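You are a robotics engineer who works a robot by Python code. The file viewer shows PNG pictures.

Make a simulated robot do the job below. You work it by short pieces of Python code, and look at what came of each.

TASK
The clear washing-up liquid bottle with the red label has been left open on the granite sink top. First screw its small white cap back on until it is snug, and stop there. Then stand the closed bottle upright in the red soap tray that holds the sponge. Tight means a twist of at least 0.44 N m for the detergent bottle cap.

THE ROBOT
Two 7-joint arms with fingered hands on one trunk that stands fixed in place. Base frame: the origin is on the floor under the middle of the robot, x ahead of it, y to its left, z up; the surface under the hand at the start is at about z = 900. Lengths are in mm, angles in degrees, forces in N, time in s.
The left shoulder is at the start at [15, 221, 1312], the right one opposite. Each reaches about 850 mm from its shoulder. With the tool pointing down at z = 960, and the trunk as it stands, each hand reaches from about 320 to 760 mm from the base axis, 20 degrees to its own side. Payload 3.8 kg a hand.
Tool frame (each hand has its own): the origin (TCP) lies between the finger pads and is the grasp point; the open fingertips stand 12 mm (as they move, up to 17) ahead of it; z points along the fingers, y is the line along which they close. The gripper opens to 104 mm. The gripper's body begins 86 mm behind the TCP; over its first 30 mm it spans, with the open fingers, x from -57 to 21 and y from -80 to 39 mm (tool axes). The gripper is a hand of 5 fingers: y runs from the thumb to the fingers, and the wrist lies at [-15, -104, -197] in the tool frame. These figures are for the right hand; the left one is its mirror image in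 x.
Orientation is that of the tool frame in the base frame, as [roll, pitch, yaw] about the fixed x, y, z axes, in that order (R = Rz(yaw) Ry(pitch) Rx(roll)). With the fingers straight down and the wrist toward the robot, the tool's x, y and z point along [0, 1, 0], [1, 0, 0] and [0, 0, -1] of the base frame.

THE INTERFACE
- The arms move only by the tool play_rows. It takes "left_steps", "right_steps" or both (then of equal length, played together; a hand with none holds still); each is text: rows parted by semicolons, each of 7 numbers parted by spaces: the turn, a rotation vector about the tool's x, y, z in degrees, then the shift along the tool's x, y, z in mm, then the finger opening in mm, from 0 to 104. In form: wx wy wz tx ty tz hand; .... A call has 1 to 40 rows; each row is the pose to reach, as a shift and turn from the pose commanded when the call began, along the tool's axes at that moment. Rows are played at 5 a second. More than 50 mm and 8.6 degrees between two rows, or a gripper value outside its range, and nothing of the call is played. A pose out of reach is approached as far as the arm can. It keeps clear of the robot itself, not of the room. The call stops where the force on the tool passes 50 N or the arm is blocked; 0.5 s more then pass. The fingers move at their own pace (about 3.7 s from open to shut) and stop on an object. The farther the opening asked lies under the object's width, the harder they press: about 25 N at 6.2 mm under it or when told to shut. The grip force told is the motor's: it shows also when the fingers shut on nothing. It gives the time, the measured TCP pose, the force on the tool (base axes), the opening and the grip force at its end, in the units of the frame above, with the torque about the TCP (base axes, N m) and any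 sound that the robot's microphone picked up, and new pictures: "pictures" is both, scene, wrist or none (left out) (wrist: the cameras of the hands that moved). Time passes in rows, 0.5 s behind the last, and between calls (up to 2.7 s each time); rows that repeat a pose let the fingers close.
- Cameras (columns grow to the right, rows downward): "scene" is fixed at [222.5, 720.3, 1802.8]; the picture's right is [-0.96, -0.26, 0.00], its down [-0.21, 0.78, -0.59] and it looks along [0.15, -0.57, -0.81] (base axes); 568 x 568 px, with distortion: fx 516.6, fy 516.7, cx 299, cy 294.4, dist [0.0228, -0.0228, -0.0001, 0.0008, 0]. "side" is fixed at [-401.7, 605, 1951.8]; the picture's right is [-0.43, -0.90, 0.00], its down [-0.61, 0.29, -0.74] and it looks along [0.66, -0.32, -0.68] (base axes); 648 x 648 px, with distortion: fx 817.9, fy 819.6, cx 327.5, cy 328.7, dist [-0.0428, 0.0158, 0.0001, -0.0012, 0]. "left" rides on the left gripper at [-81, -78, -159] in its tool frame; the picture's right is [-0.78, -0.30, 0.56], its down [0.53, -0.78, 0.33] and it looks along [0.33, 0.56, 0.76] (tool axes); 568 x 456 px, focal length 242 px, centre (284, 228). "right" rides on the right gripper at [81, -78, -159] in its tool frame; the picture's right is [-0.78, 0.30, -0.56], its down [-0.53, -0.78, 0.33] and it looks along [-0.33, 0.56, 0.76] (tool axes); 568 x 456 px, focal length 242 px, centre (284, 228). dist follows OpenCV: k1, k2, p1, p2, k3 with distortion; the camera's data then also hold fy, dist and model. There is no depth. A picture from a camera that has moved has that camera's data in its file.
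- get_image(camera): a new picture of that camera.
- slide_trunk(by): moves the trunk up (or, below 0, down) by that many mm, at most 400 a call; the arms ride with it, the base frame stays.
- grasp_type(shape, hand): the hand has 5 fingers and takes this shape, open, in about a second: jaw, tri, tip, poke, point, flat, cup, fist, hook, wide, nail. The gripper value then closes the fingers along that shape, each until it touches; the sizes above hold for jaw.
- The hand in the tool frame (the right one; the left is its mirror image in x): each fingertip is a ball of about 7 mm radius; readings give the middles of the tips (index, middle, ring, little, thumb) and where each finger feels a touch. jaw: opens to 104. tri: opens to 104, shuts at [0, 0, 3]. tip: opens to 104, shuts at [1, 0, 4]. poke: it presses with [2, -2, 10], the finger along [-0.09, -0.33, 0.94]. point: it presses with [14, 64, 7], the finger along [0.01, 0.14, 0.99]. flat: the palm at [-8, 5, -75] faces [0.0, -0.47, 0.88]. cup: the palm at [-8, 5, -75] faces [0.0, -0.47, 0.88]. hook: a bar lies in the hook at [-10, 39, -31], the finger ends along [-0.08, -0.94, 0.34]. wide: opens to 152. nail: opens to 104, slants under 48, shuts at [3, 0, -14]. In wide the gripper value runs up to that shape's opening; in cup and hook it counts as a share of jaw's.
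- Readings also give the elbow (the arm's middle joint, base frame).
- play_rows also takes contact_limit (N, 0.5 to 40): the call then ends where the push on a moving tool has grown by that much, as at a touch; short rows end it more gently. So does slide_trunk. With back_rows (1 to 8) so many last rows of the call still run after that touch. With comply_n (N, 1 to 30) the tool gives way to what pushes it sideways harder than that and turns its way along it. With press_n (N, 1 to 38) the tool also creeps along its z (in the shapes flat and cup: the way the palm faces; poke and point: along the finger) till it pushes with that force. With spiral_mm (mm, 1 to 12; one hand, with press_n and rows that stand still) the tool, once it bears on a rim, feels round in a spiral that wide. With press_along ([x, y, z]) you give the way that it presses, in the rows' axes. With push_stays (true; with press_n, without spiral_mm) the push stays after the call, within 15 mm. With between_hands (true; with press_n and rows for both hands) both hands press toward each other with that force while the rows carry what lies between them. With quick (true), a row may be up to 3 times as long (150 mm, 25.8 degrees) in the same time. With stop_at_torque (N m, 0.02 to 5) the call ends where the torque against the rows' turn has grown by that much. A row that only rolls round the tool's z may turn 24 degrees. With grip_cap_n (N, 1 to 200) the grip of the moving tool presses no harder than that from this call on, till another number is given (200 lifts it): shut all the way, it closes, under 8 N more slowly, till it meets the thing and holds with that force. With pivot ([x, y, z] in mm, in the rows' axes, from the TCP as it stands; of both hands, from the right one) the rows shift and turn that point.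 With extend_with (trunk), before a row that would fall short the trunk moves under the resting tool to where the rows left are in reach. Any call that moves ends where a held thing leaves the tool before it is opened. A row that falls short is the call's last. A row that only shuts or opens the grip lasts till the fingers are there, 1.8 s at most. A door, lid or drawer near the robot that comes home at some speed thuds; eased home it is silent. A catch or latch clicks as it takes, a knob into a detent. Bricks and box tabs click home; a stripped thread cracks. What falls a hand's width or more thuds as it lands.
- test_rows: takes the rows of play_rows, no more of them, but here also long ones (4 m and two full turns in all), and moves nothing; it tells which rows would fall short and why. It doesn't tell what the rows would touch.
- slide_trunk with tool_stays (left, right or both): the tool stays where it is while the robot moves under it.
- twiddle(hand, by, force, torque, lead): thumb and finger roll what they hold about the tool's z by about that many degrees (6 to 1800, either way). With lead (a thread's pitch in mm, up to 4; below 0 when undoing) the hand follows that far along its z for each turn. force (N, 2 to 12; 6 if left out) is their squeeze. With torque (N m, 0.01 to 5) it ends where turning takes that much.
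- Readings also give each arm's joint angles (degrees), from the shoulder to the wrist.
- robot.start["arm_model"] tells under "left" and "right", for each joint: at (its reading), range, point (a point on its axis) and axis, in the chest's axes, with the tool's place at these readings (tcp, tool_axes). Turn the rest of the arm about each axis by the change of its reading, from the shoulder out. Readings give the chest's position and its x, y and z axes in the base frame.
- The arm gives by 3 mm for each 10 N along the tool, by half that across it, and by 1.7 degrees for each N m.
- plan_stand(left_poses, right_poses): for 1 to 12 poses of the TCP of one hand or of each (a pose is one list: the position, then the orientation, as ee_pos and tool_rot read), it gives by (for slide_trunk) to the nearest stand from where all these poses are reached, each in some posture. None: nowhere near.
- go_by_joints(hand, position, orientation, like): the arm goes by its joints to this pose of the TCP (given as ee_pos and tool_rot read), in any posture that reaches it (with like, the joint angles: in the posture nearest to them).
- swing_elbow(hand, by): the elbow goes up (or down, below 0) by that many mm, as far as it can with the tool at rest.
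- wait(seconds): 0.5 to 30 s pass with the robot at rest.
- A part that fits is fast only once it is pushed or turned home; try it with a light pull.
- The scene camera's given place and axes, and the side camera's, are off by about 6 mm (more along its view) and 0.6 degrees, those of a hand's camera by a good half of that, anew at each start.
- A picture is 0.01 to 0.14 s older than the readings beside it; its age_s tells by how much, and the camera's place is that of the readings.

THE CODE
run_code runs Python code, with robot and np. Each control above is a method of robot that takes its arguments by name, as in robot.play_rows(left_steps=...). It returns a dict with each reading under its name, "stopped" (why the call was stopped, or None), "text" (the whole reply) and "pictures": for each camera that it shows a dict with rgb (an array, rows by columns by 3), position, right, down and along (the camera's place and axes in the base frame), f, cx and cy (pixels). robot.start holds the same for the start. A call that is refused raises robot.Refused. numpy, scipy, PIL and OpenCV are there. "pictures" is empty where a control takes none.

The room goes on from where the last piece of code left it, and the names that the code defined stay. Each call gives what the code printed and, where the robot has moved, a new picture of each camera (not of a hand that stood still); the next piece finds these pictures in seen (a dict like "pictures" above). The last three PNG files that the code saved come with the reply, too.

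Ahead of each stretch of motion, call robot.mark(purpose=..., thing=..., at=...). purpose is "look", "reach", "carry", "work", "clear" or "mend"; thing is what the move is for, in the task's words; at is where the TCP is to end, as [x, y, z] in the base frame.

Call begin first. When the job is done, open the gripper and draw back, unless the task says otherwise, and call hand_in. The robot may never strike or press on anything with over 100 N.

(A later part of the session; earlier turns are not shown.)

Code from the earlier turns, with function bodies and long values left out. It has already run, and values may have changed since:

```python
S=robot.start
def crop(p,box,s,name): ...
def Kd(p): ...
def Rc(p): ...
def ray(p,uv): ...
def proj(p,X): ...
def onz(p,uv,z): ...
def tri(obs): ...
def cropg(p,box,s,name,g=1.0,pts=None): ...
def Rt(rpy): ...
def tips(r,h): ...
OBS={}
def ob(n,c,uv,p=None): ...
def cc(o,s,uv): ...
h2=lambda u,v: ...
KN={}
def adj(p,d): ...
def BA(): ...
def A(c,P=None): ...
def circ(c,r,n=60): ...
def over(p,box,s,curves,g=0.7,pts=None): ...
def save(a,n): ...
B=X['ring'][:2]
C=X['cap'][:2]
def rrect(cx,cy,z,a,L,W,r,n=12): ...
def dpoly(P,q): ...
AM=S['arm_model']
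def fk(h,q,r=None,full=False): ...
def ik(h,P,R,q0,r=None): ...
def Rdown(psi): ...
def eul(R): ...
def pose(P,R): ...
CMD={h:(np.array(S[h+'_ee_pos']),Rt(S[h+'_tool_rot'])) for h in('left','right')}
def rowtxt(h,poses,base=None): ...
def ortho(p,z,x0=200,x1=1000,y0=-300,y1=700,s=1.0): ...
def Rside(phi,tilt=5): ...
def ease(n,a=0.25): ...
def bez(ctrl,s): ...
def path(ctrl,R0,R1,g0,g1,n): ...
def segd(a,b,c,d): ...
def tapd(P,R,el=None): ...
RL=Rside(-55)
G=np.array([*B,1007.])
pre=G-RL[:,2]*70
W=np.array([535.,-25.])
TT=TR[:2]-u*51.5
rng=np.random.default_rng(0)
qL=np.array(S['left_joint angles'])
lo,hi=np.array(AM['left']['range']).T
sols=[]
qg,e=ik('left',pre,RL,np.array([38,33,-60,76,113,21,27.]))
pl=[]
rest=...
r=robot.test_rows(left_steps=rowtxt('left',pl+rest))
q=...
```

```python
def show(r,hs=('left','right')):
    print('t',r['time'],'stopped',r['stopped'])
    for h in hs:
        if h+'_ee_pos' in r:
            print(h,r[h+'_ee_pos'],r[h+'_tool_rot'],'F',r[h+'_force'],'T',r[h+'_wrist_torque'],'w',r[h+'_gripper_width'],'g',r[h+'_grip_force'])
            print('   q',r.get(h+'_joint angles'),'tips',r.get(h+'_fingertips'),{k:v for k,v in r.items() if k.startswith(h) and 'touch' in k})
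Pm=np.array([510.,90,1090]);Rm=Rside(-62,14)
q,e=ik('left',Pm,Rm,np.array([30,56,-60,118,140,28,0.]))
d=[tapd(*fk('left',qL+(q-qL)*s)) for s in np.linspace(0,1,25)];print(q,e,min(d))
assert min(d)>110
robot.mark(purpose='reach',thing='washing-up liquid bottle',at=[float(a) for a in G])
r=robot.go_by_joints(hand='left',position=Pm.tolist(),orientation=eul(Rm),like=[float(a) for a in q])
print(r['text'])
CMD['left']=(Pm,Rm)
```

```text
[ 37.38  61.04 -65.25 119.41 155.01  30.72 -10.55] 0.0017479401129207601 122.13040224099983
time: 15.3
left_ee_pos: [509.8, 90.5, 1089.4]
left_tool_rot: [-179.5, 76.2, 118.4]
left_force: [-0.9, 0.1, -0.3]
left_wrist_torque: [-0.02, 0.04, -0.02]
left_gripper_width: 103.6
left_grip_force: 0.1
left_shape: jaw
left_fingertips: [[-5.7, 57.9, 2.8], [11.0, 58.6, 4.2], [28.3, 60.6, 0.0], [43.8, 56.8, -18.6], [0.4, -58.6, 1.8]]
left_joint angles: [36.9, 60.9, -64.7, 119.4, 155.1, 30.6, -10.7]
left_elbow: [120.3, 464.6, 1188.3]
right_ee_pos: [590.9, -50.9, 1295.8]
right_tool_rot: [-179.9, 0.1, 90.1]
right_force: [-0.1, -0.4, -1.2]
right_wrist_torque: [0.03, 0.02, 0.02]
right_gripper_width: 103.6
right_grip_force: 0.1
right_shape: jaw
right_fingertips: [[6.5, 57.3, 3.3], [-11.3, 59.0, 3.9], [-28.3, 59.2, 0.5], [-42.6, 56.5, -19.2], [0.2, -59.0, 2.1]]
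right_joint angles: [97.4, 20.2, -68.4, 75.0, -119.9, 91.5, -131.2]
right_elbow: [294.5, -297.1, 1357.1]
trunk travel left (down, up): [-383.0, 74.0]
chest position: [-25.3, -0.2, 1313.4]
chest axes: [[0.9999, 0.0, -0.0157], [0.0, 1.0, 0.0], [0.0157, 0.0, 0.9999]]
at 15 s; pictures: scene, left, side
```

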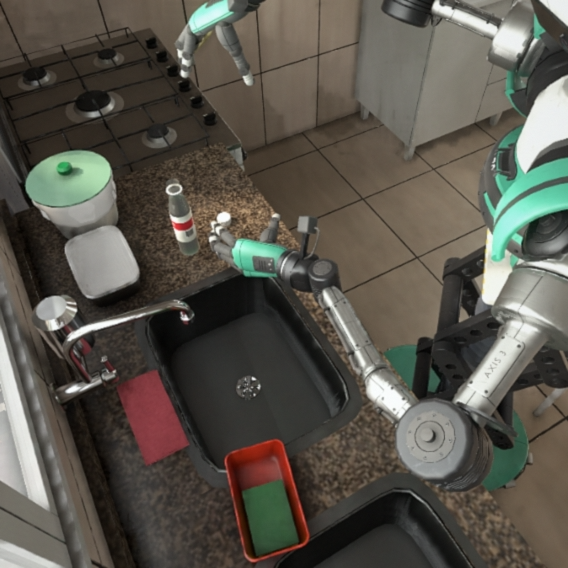

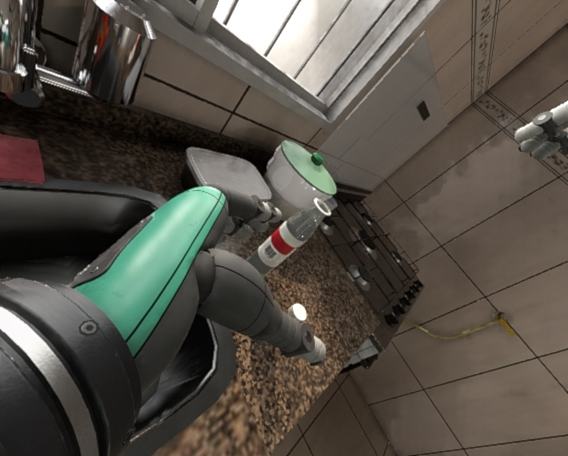

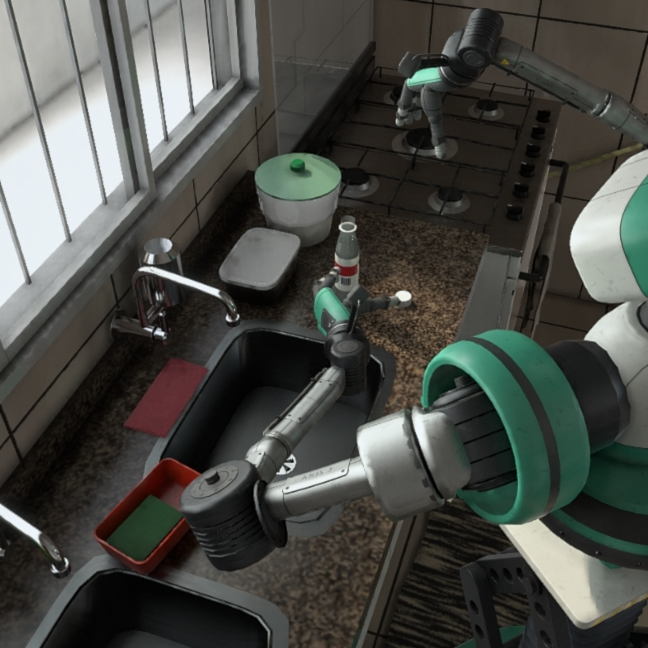

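```python
P1=dict(seen)
cur=[circ([*B,900],22),circ([*B,945],23),circ([*B,1007],23),circ([*B,1080],17),circ([*B,1097],12.5),circ([*C,915],16),circ([*C,900],16)]
save(over(A('left',P1),(235,140,355,330),6,cur),'a.png')
save(over(A('side',P1),(320,205,430,320),9,cur),'b.png')
save(over(A('scene',P1),(155,170,295,265),8,cur,pts=tips(r,'left')),'c.png')
r1=r
RL=Rside(-58);pre=G-RL[:,2]*60
rest=[(pre,RL,84),(G,RL,84),([*W,1010],Rside(-62),84),([440,130,1050],Rside(-48),84),([410,300,1075],Rside(-28),84),([*TT,1075],Rside(-5),84),([*TT,1010],Rside(-5),84),([TT[0]-70,TT[1],1030],Rside(-5),84)]
print(robot.test_rows(left_steps=rowtxt('left',rest))['text'])
```

```text
every row is in reach
left fingertips at the last pose, as now bent (base frame): [[310.0, 534.0, 1036.0], [309.0, 535.0, 1019.0], [304.0, 537.0, 1002.0], [284.0, 536.0, 989.0], [298.0, 418.0, 1030.0]]
at 18 s; pictures: scene, side, a.png, b.png, c.png
```

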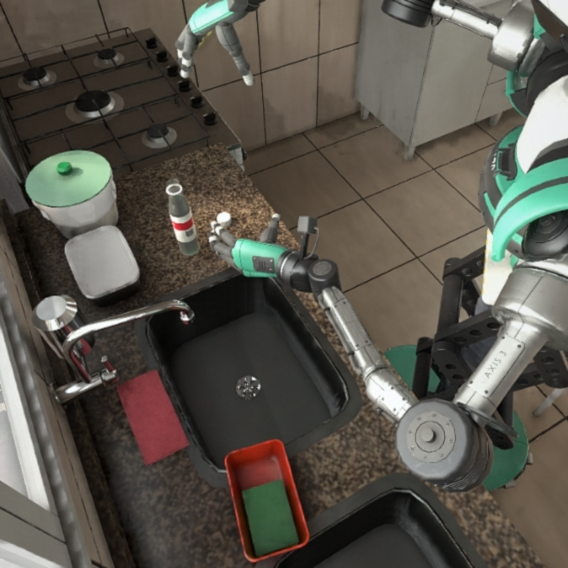

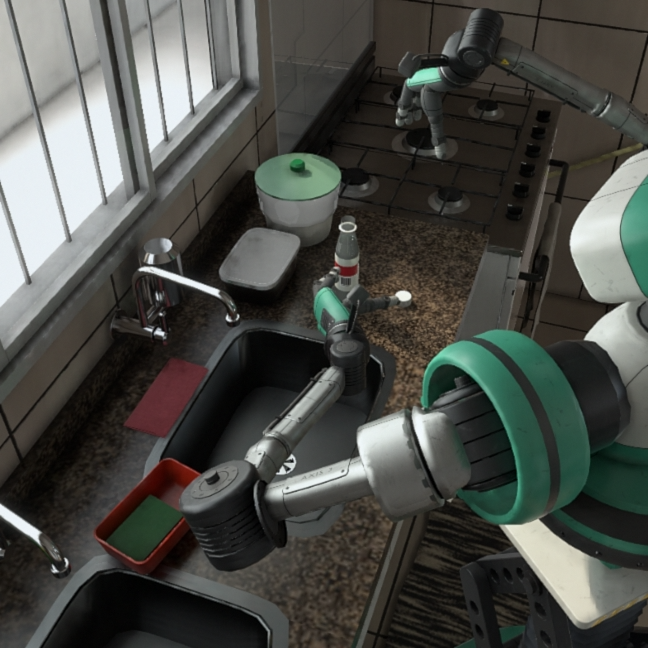

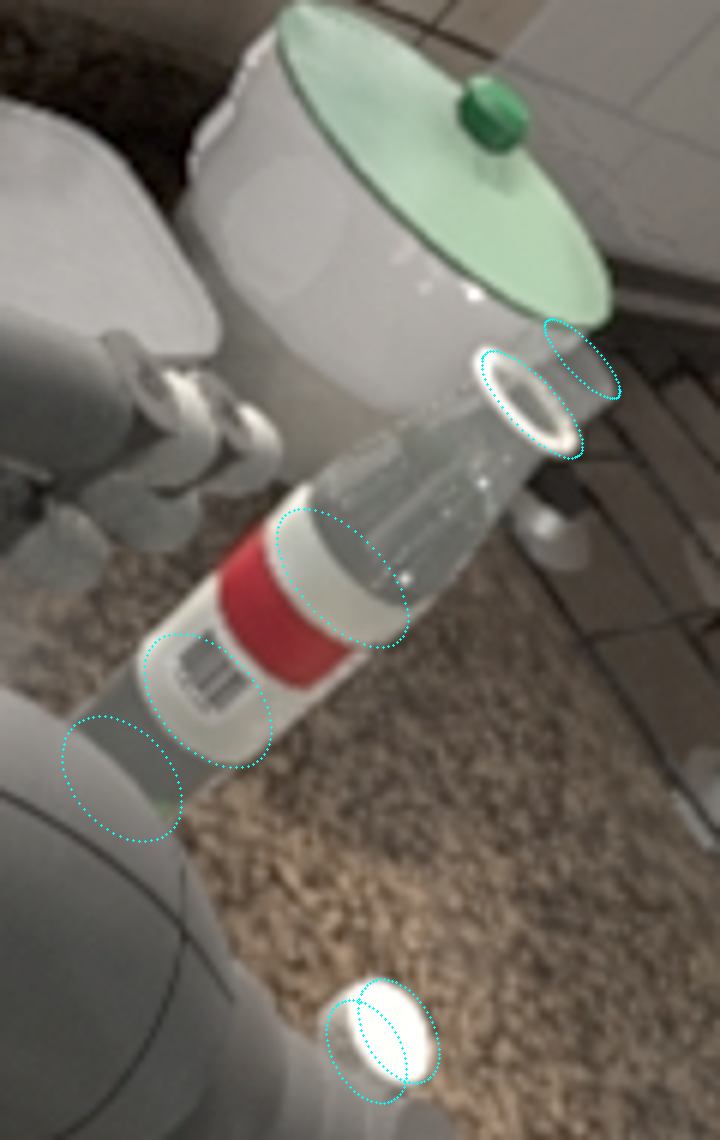

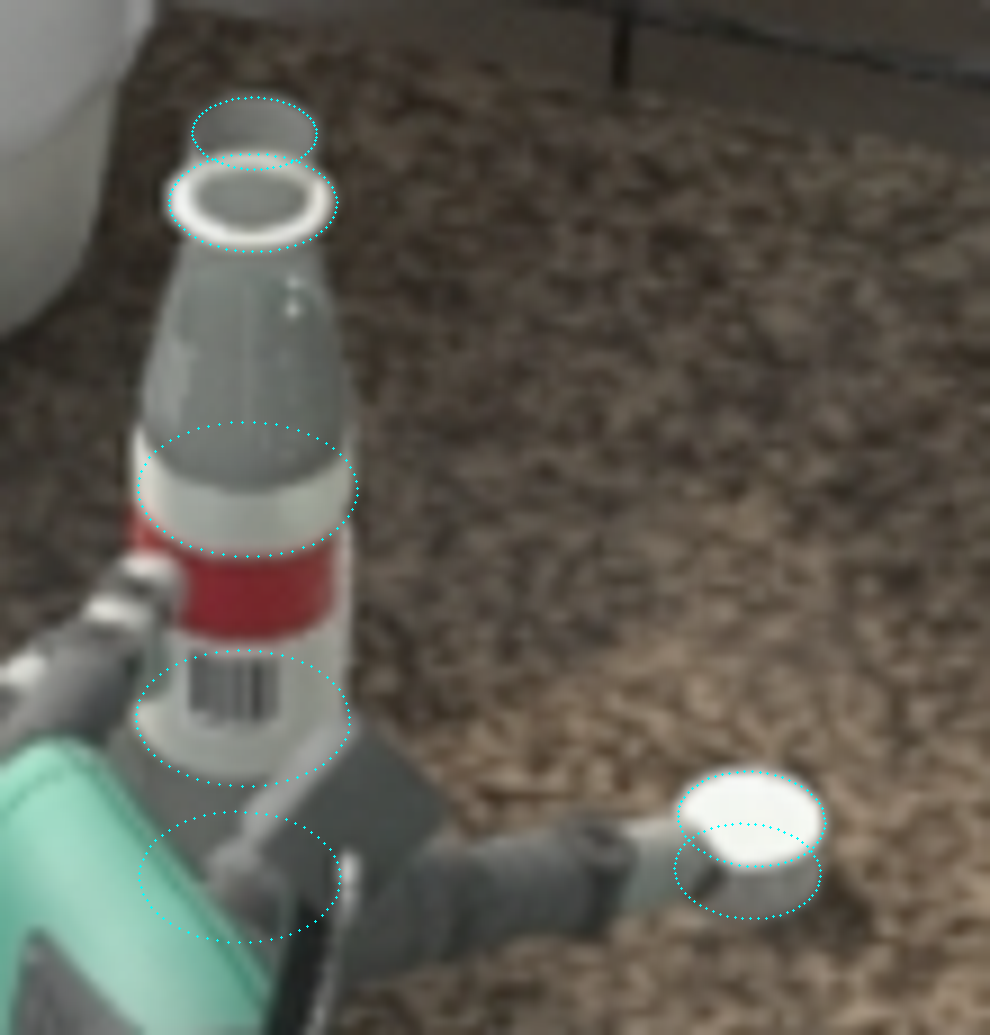

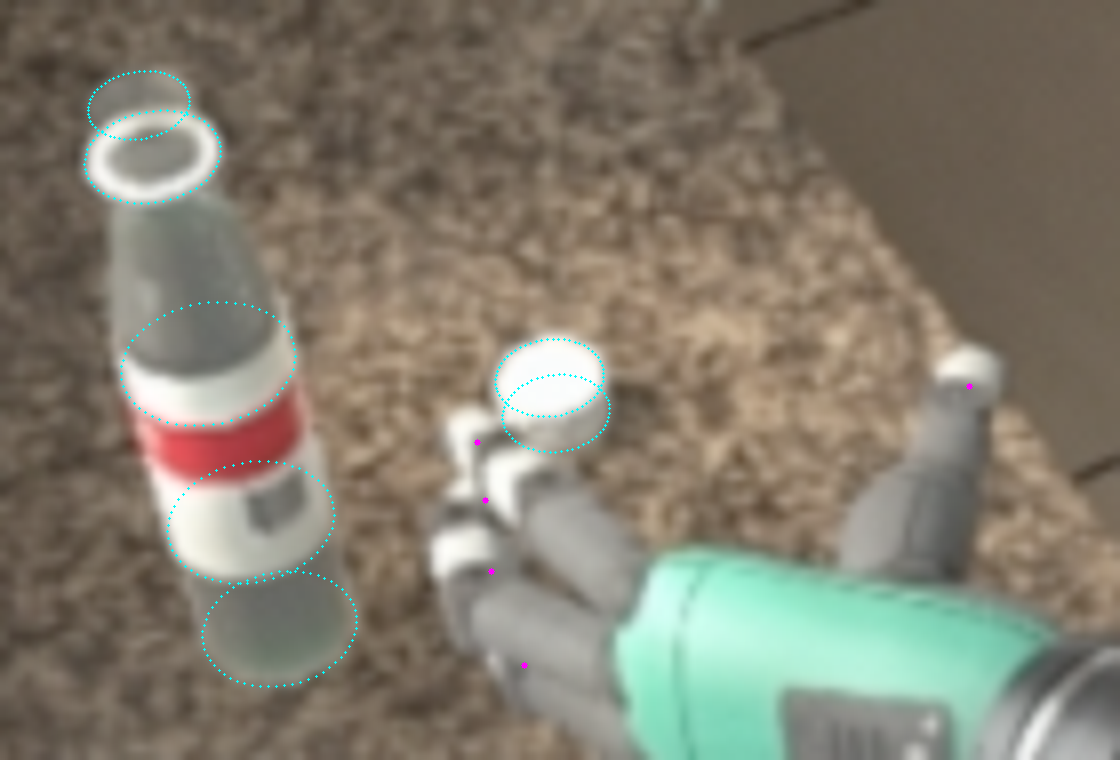

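```python
ob('ring','left',cc((235,140),6,(527,402)),P1['left']);ob('cap','left',cc((235,140),6,(391,1030)),P1['left']);ob('knob','left',cc((235,140),6,(502,106)),P1['left'])
ob('ring','side',cc((320,205),9,(251,200)),P1['side']);ob('cap','scene',cc((155,170),8,(550,377)),P1['scene'])
del OBS['cl1']
import io,contextlib
with contextlib.redirect_stdout(io.StringIO()): D,X=BA()
print(D,X['ring'],X['cap'])
B=X['ring'][:2];C=X['cap'][:2]
def play(left=None,right=None,**kw):
    a={}
    if left:a['left_steps']=rowtxt('left',left)
    if right:a['right_steps']=rowtxt('right',right)
    r=robot.play_rows(**a,**kw)
    for h,p in(('left',left),('right',right)):
        if p:
            if r['stopped'] or 'press_n' in kw or 'comply_n' in kw: CMD[h]=(np.array(r[h+'_ee_pos']),Rt(r[h+'_tool_rot']))
            else: CMD[h]=(np.array(p[-1][0],float),p[-1][1])
    return r
G=np.array([*B,1005.])-RL[:,2]*1.0
pl=path([CMD['left'][0],[570,105,1040],G-RL[:,2]*100+[0,0,0],G-RL[:,2]*50,G],CMD['left'][1],RL,104,104,18)
gs=np.interp(np.arange(18),[0,9,17],[104,104,72]);pl=[(P,R,g) for (P,R,_),g in zip(pl,gs)]
for P,R,g in pl:
    b=R.T@(np.array([*B,P[2]])-P);m=min(np.hypot(b[1]-s*(g/2+7),b[2]-6) for s in(-1,1))-30
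    assert m>8,(b,m)
RR=Rdown(12);H=np.array([*C,950.])+RR[:,0]*1.5
pr=path([CMD['right'][0],[620,-72,1180],H+[0,0,100],H],CMD['right'][1],RR,104,52,18)
robot.mark(purpose='reach',thing='white cap (right hand) and bottle (left hand)',at=[float(C[0]),float(C[1]),915.])
r=robot.grasp_type(shape='tri',hand='right')
r=play(pl,pr);show(r)
```

```text
{'scene': array([-4.39,  1.92,  3.69, -0.13,  0.41, -0.12]), 'side': array([ 3.12, -1.9 , -1.62, -0.13, -0.3 , -0.25]), 'left': array([-0.98,  0.53, -2.49,  0.02,  0.05,  0.14]), 'right': array([-1.91,  0.87,  1.13,  0.12,  0.12,  0.09])} [ 684.51   30.24 1078.94] [637.18 -71.32 912.75]
t 22.9 stopped None
left [685.1, 31.0, 1004.4] [-179.8, 84.9, 122.1] F [0.2, -0.3, -0.1] T [0.03, -0.01, -0.03] w 71.1 g 0.0
   q [28.2, -0.3, -14.8, 58.0, 104.7, -8.3, -12.0] tips [[-5.7, 42.3, 4.0], [11.7, 44.0, 3.8], [27.0, 42.9, 0.2], [41.3, 42.0, -12.2], [-0.2, -42.3, 3.4]] {}
right [638.1, -70.5, 948.3] [-180.0, -0.1, 101.8] F [0.0, -0.2, -0.3] T [-0.03, -0.01, -0.01] w 52.1 g 0.1
   q [68.2, 20.8, -81.0, 62.1, -131.7, 49.7, -140.6] tips [[8.2, 32.5, 4.1], [-8.5, 33.3, 3.9], [-24.6, -7.0, -54.8], [-37.2, -8.3, -61.5], [-0.4, -34.5, 3.4]] {}
at 23 s; pictures: scene, right, left, side
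```

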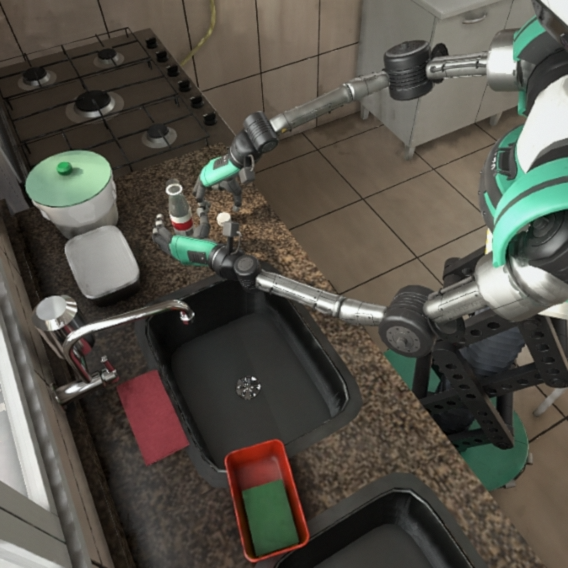

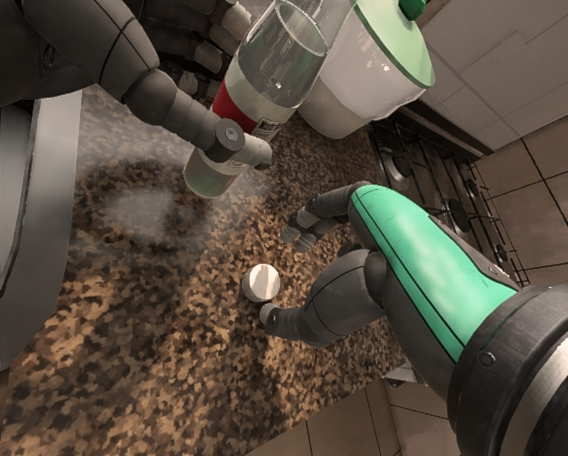

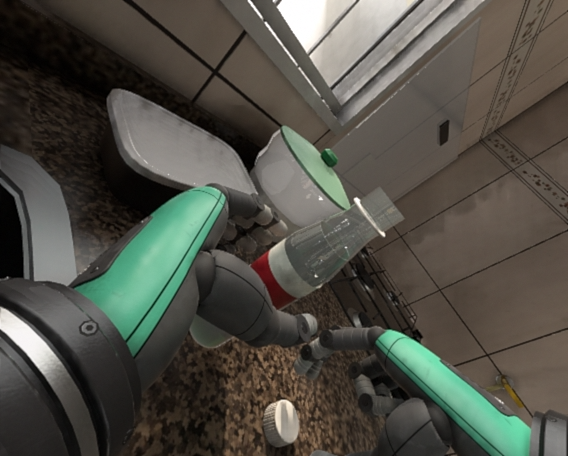

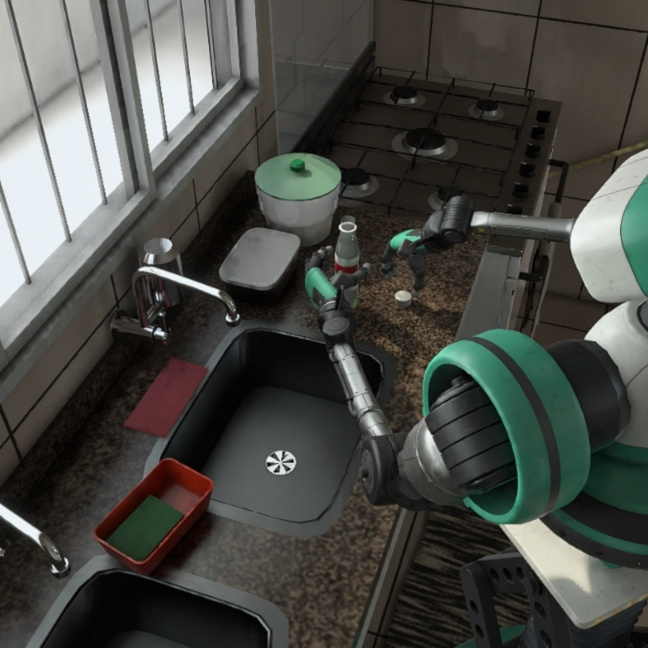

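```python
P2=dict(seen);r2=r
print(r['left_elbow'],r['chest position'])
cur=[circ([*B,900],22),circ([*B,1007],23),circ([*B,1079],17),circ([*B,1096],12.5),circ([*C,913],16),circ([*C,899],16)]
save(over(A('left',P2),(230,160,420,350),6,cur,pts=tips(r,'left')),'a.png')
save(np.hstack([over(A('left',P2),(250,390,316,456),9,cur),over(A('right',P2),(230,250,296,316),9,cur,pts=tips(r,'right'))]),'b.png')
save(over(A('right',P2),(160,0,360,210),5,cur,pts=tips(r,'left')),'c.png')
rest=[([*W,1010],Rside(-58),84),([440,130,1050],Rside(-48),84),([410,300,1075],Rside(-28),84),([*TT,1075],Rside(-5),84),([*TT,1010],Rside(-5),84),([TT[0]-70,TT[1],1030],Rside(-5),84)]
print(robot.test_rows(left_steps=rowtxt('left',rest))['text'])
```

```text
[176.8, 213.2, 1066.0] [-25.5, 0.5, 1313.4]
every row is in reach
left fingertips at the last pose, as now bent (base frame): [[310.0, 518.0, 1036.0], [308.0, 519.0, 1019.0], [303.0, 520.0, 1003.0], [289.0, 520.0, 989.0], [300.0, 433.0, 1030.0]]
at 26 s; pictures: scene, side, a.png, b.png, c.png
```

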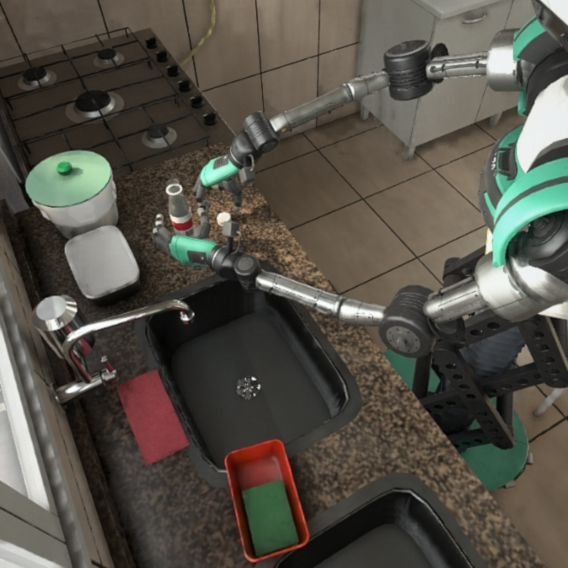

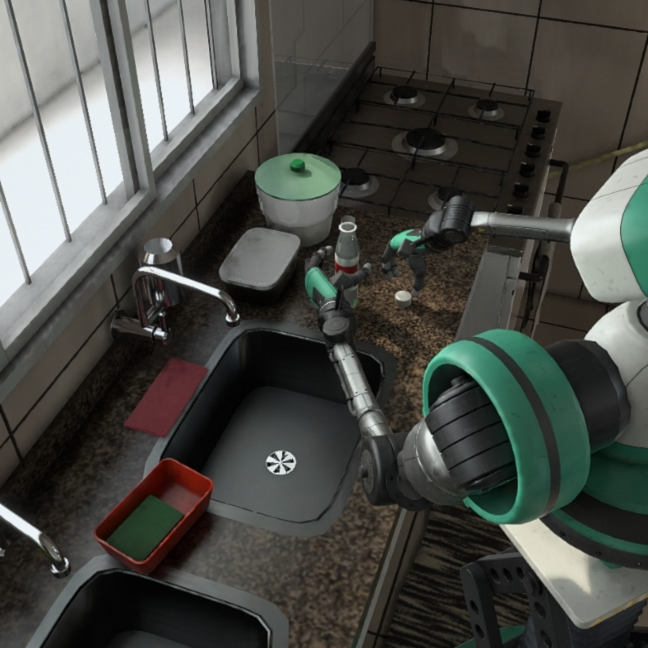

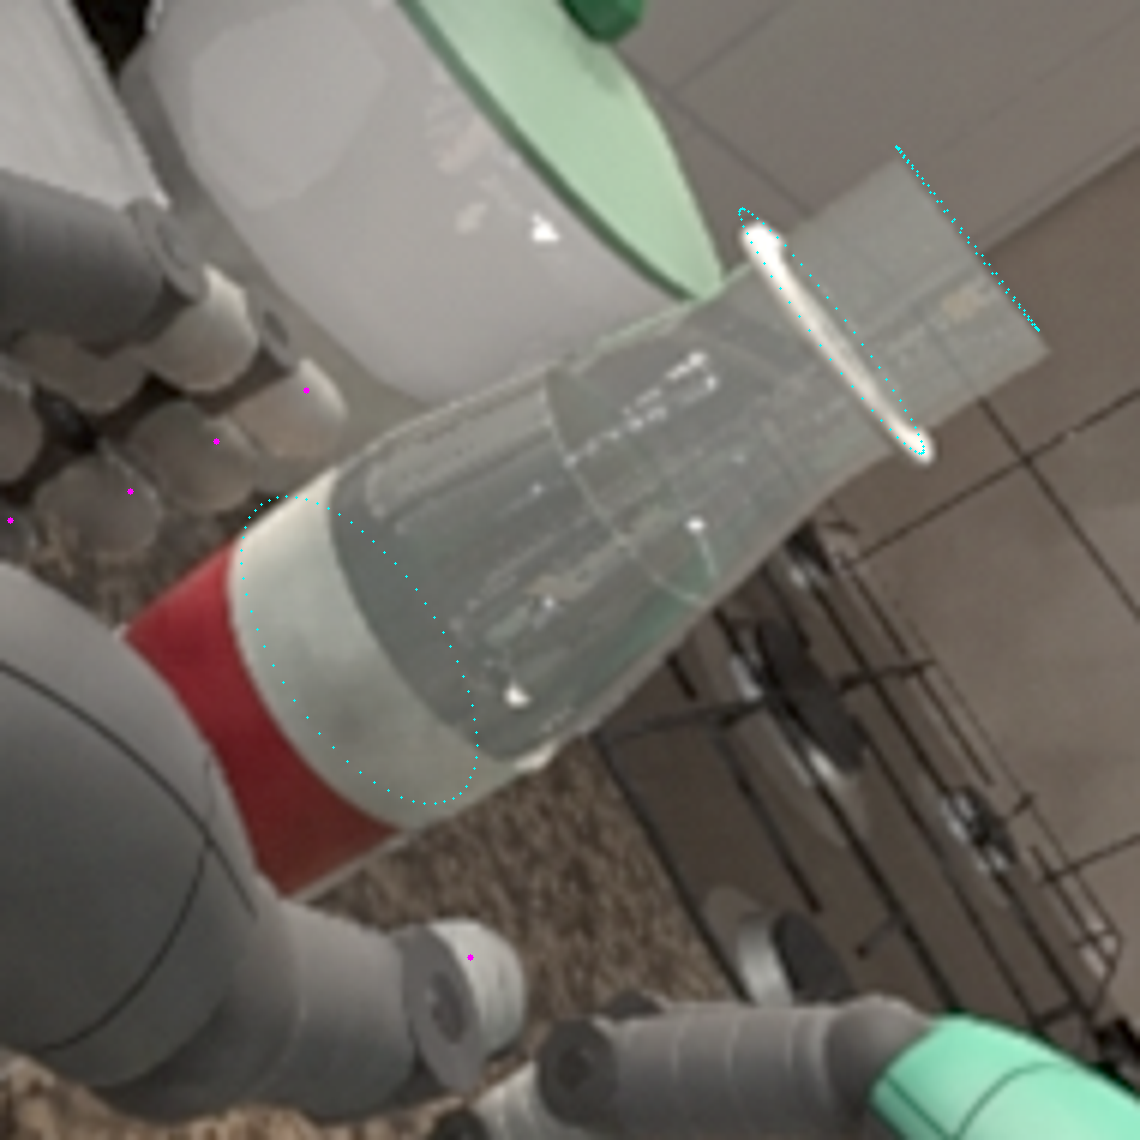

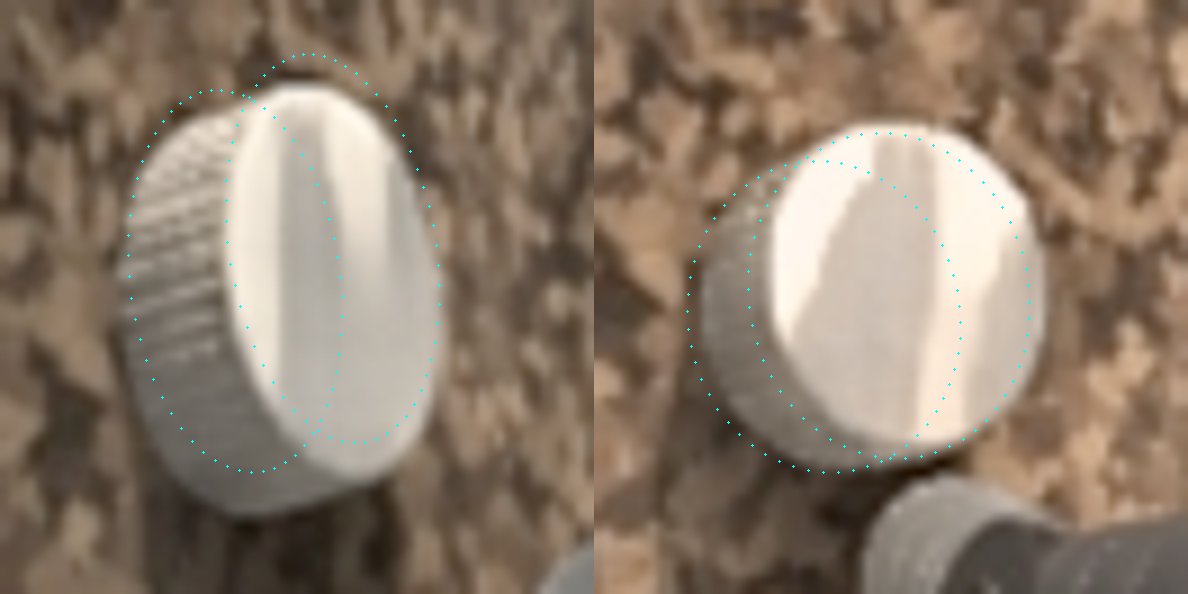

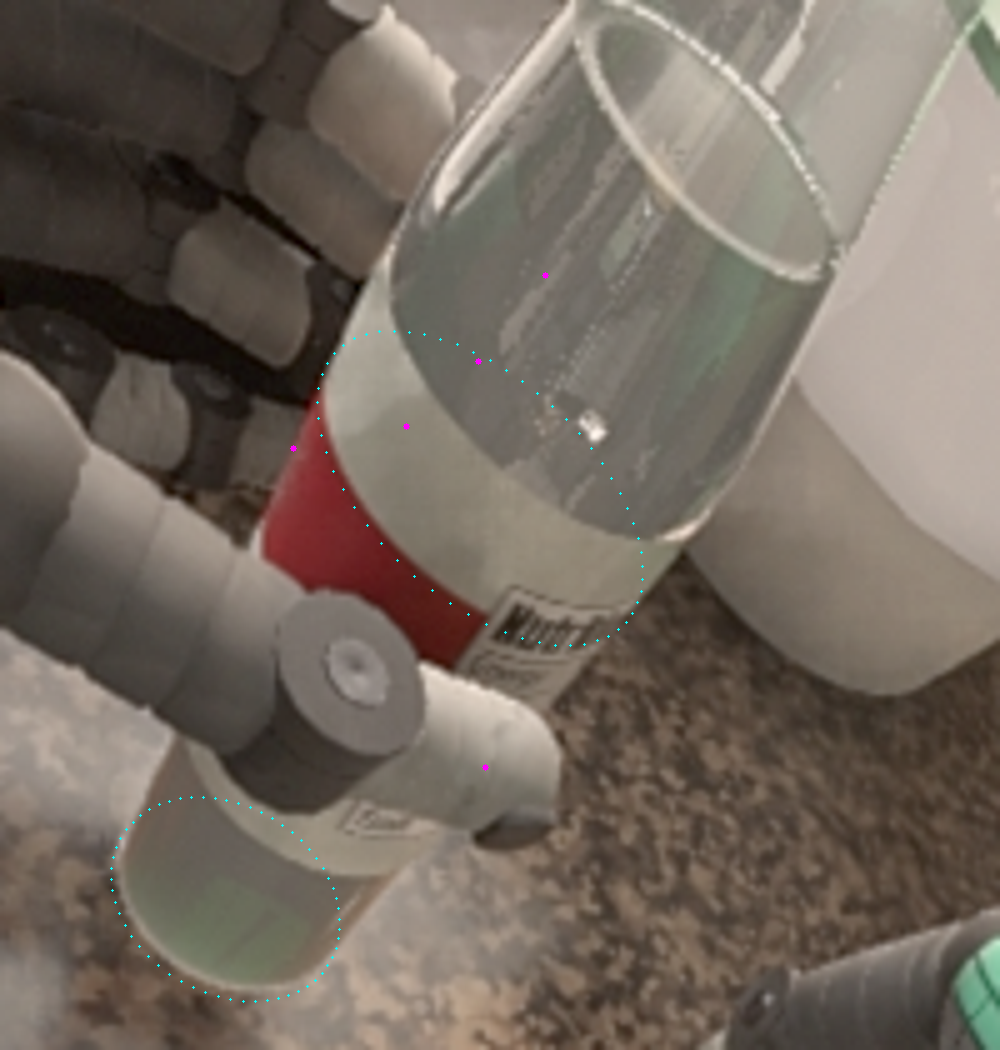

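```python
ob('ring','left',cc((230,160),6,(836,339)),P2['left']);ob('cap','left',cc((250,390),9,(334,276)),P2['left']);ob('cap','right',cc((230,250),9,(908-594,286)),P2['right'])
ob('Lth2','left',cc((230,160),6,(468,983)),P2['left']);ob('Lth2','right',cc((160,0),5,(490,765)),P2['right']);KN['Lth2']=tips(r2,'left')[4]
ob('Lin2','left',cc((230,160),6,(302,408)),P2['left']);KN['Lin2']=tips(r2,'left')[0]
ob('knob','left',(331.5,156.3),P2['left'])
ob('drain','side',(281.3,462.5),P2['side'])
D,X=BA()
B=X['ring'][:2];C=X['cap'][:2];zc=X['cap'][2]
def intool(r,h,P): return Rt(r[h+'_tool_rot']).T@(np.array(P)-r[h+'_ee_pos'])
print('bottle in left tool',intool(r2,'left',[*B,1004.4]),'cap in right tool',intool(r2,'right',X['cap']))
cur=[circ([*C,zc],15.5),circ([*C,zc-15],15.8)]
save(np.hstack([over(A('left',P2),(250,390,316,456),9,cur),over(A('right',P2),(230,250,296,316),9,cur)]),'b.png')
save(over(A('right',P2),(225,200,345,345),7,cur,pts=tips(r2,'right')),'a.png')
```

```text
scene [-6.03  1.9   5.69 -0.17  0.36 -0.16]
side [ 2.51 -2.44  1.19 -0.13 -0.33 -0.21]
left [-0.34 -1.38 -0.44  0.07  0.01  0.16]
right [-3.24  1.11  1.5   0.14  0.05  0.  ]
ring [ 683.92   30.65 1079.86] [0.1, 0.2, 0.2, 0.6, 0.0, 0.2]
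cap [636.32 -70.4  915.09] [0.1, 0.2, 0.2, 0.9, 0.1, 0.6, 0.4]
sp1 [387.43 516.81 926.77] [0.2, 0.1, 0.3]
sp2 [330.16 481.03 925.4 ] [0.6, 0.5, 0.2]
sp3 [277.12 565.82 926.32] [0.0, 0.0]
sp4 [334.56 600.85 928.13] [0.6, 0.4, 0.6]
knob [ 952.56    9.72 1061.59] [0.6, 0.7, 0.3, 0.2, 0.7, 0.5]
drain [474.93 267.53 765.15] [0.4, 0.2, 0.2]
b1 [ 963.91 -392.21  866.38] [0.4, 0.3, 0.8]
b2 [1120.79 -216.78  875.22] [0.2, 0.3]
b3 [1212.52 -469.99  870.77] [0.3, 0.2]
b4 [1298.49 -726.4   869.01] [0.2, 0.2]
cup [ 751.02  364.73 1101.27] [0.3, 0.3, 0.5]
cl2 [565.96 511.75 897.13] [0.2, 0.2]
tile1 [ 977.34  226.67 1009.  ] [0.6, 0.4, 0.8]
tile2 [1208.48   -0.31 1002.41] [0.6, 0.5, 0.1]
Lth [ 341.9   237.15 1235.28] [0.1, 0.1]
Rth [ 531.78  -50.54 1293.06] [0.3, 0.2]
Rin [ 649.11  -43.63 1292.13] [0.4, 0.1]
Lth2 [ 650.09    5.85 1004.68] [0.1, 0.1]
Lin2 [ 722.94   48.81 1009.34] [0.1]
bottle in left tool [ 0.03 -1.18 -0.33] cap in right tool [ 0.4  -1.72 33.21]
at 26 s; pictures: b.png, a.png
```

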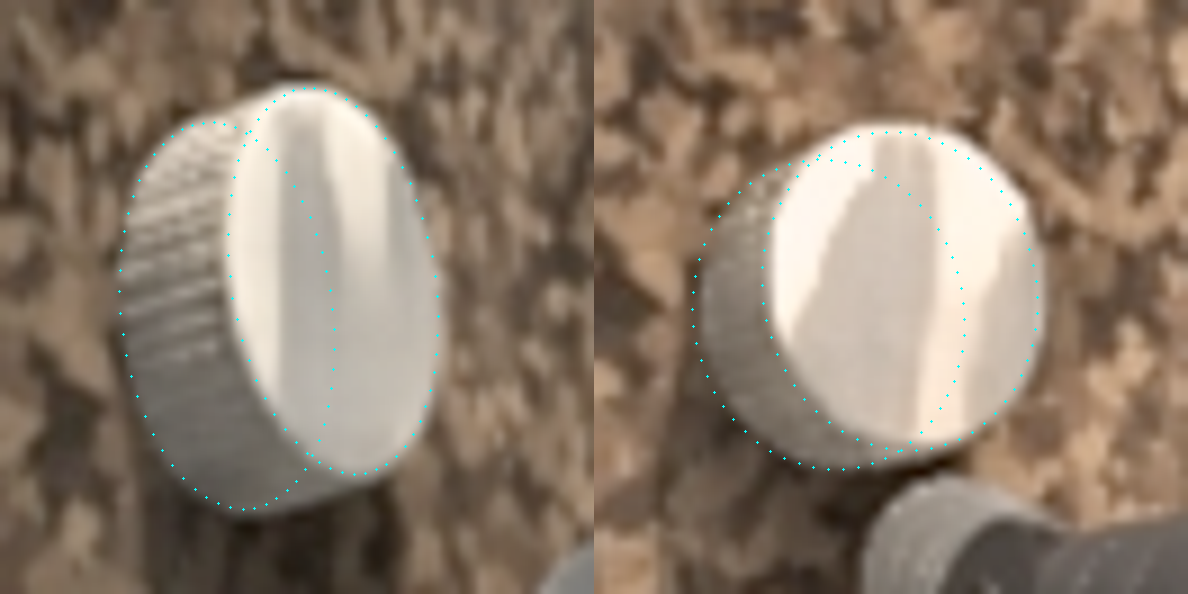

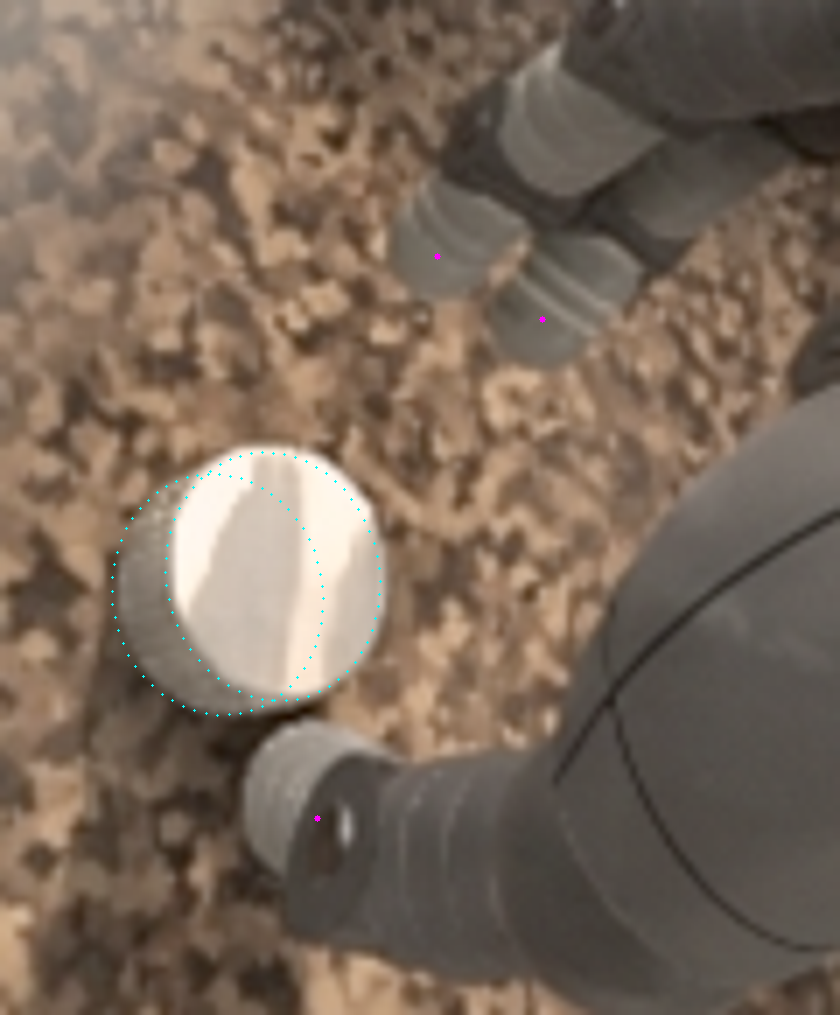

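```python
PL,RL_=CMD['left'];PR,RR_=CMD['right']
n=8
pl=[(PL+RL_[:,1]*-1.2*s,RL_,72-24*s) for s in ease(n)]
pr=[(PR+RR_@np.array([0.5,-0.7,36.0])*s,RR_,52-8*s) for s in ease(n)]
pl+=[(pl[-1][0],RL_,g) for g in (44,40,40,40,40)]
pr+=[(pr[-1][0],RR_,g) for g in (38,33,29,25,25)]
robot.mark(purpose='reach',thing='white cap (right hand) and bottle (left hand)',at=[float(C[0]),float(C[1]),912.])
r=play(pl,pr);print(r['text'])
```

```text
time: 29.8
left_ee_pos: [683.5, 31.7, 1004.3]
left_tool_rot: [179.4, 84.8, 121.4]
left_force: [0.4, 1.3, 1.2]
left_mean force: [0.18, 0.1, 0.09]
left_wrist_torque: [0.02, -0.04, -0.02]
left_gripper_width: 39.5
left_grip_force: 0.7
left_shape: jaw
left_fingertips: [[-6.4, 26.8, 3.8], [10.5, 29.6, 4.1], [26.2, 27.1, 0.2], [42.9, 23.5, -12.1], [-0.1, -28.0, 3.1]]
left_touch: [[-6.1, 20.8, 4.1], -, [27.7, 20.1, 1.3], -, [-0.5, -20.6, 3.1]]
left_joint angles: [28.1, 0.0, -15.3, 58.4, 104.5, -7.9, -11.3]
left_elbow: [174.3, 212.7, 1069.2]
right_ee_pos: [636.4, -70.3, 913.2]
right_tool_rot: [-180.0, -0.1, 101.8]
right_force: [-0.5, -0.7, -0.2]
right_mean force: [0.14, 0.06, 0.07]
right_wrist_torque: [-0.01, 0.0, 0.01]
right_gripper_width: 27.2
right_grip_force: 10.5
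right_shape: tri
right_fingertips: [[9.3, 20.8, 4.2], [-8.7, 19.7, 2.4], [-24.7, -6.7, -64.1], [-36.3, -7.2, -68.7], [0.6, -18.9, 1.8]]
right_touch: [[6.7, 15.2, 3.8], [-7.2, 15.5, 2.6], -, -, [0.8, -14.7, 2.2]]
right_joint angles: [65.7, 18.6, -82.3, 57.4, -133.0, 45.4, -140.5]
right_elbow: [276.5, -286.4, 1193.9]
left joints allow a turn about the tool's z of: [0.0, 0.0]
right joints allow a turn about the tool's z of: [60.0, -10.0]
trunk travel left (down, up): [-383.0, 74.0]
chest position: [-25.5, 0.7, 1313.4]
chest axes: [[0.9999, 0.0, -0.0155], [0.0, 1.0, -0.0001], [0.0155, 0.0001, 0.9999]]
at 30 s; pictures: scene, right, left, side
```

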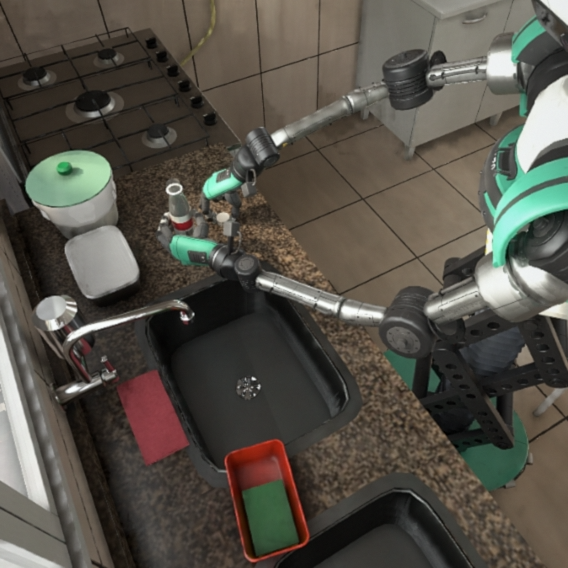

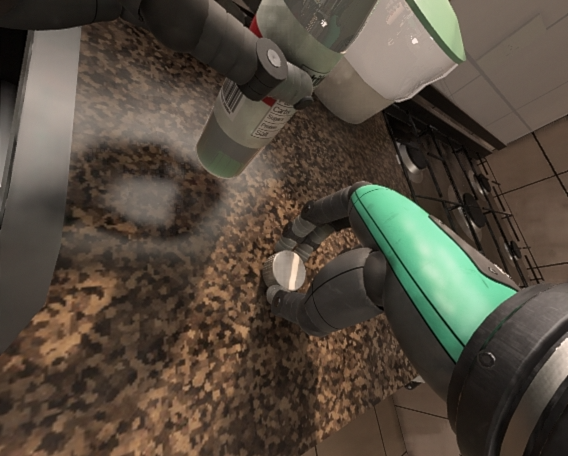

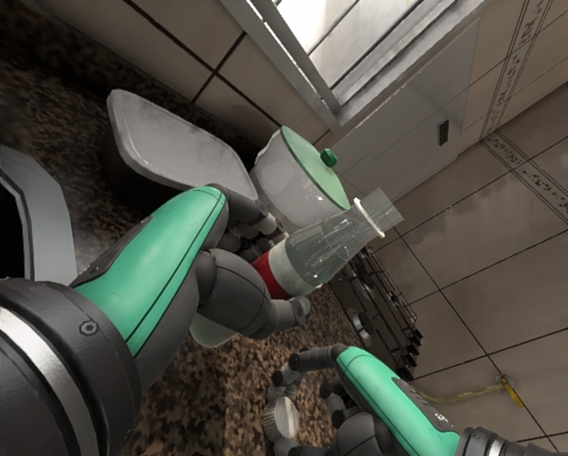

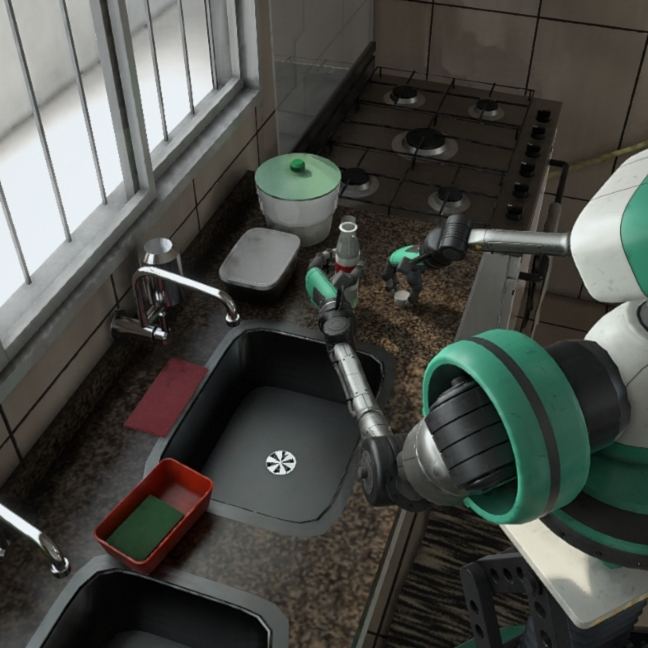

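```python
P3=dict(seen);r3=r
cur=[circ([*C,zc],15.5),circ([*C,zc-15],15.8)]
save(np.hstack([over(A('left',P3),(245,376,325,456),8,cur,pts=tips(r3,'right')),over(A('right',P3),(250,230,330,310),8,cur,pts=tips(r3,'right'))]),'b.png')
cur=[circ([*B,900],21),circ([*B,945],23),circ([*B,1007],23),circ([*B,1080],17),circ([*B,1096],13)]
save(over(A('left',P3),(180,160,420,360),5,cur,pts=tips(r,'left')),'a.png')
save(over(A('right',P3),(170,0,370,200),5,cur,pts=tips(r,'left')),'c.png')
```

```text
at 30 s; pictures: b.png, a.png, c.png
```

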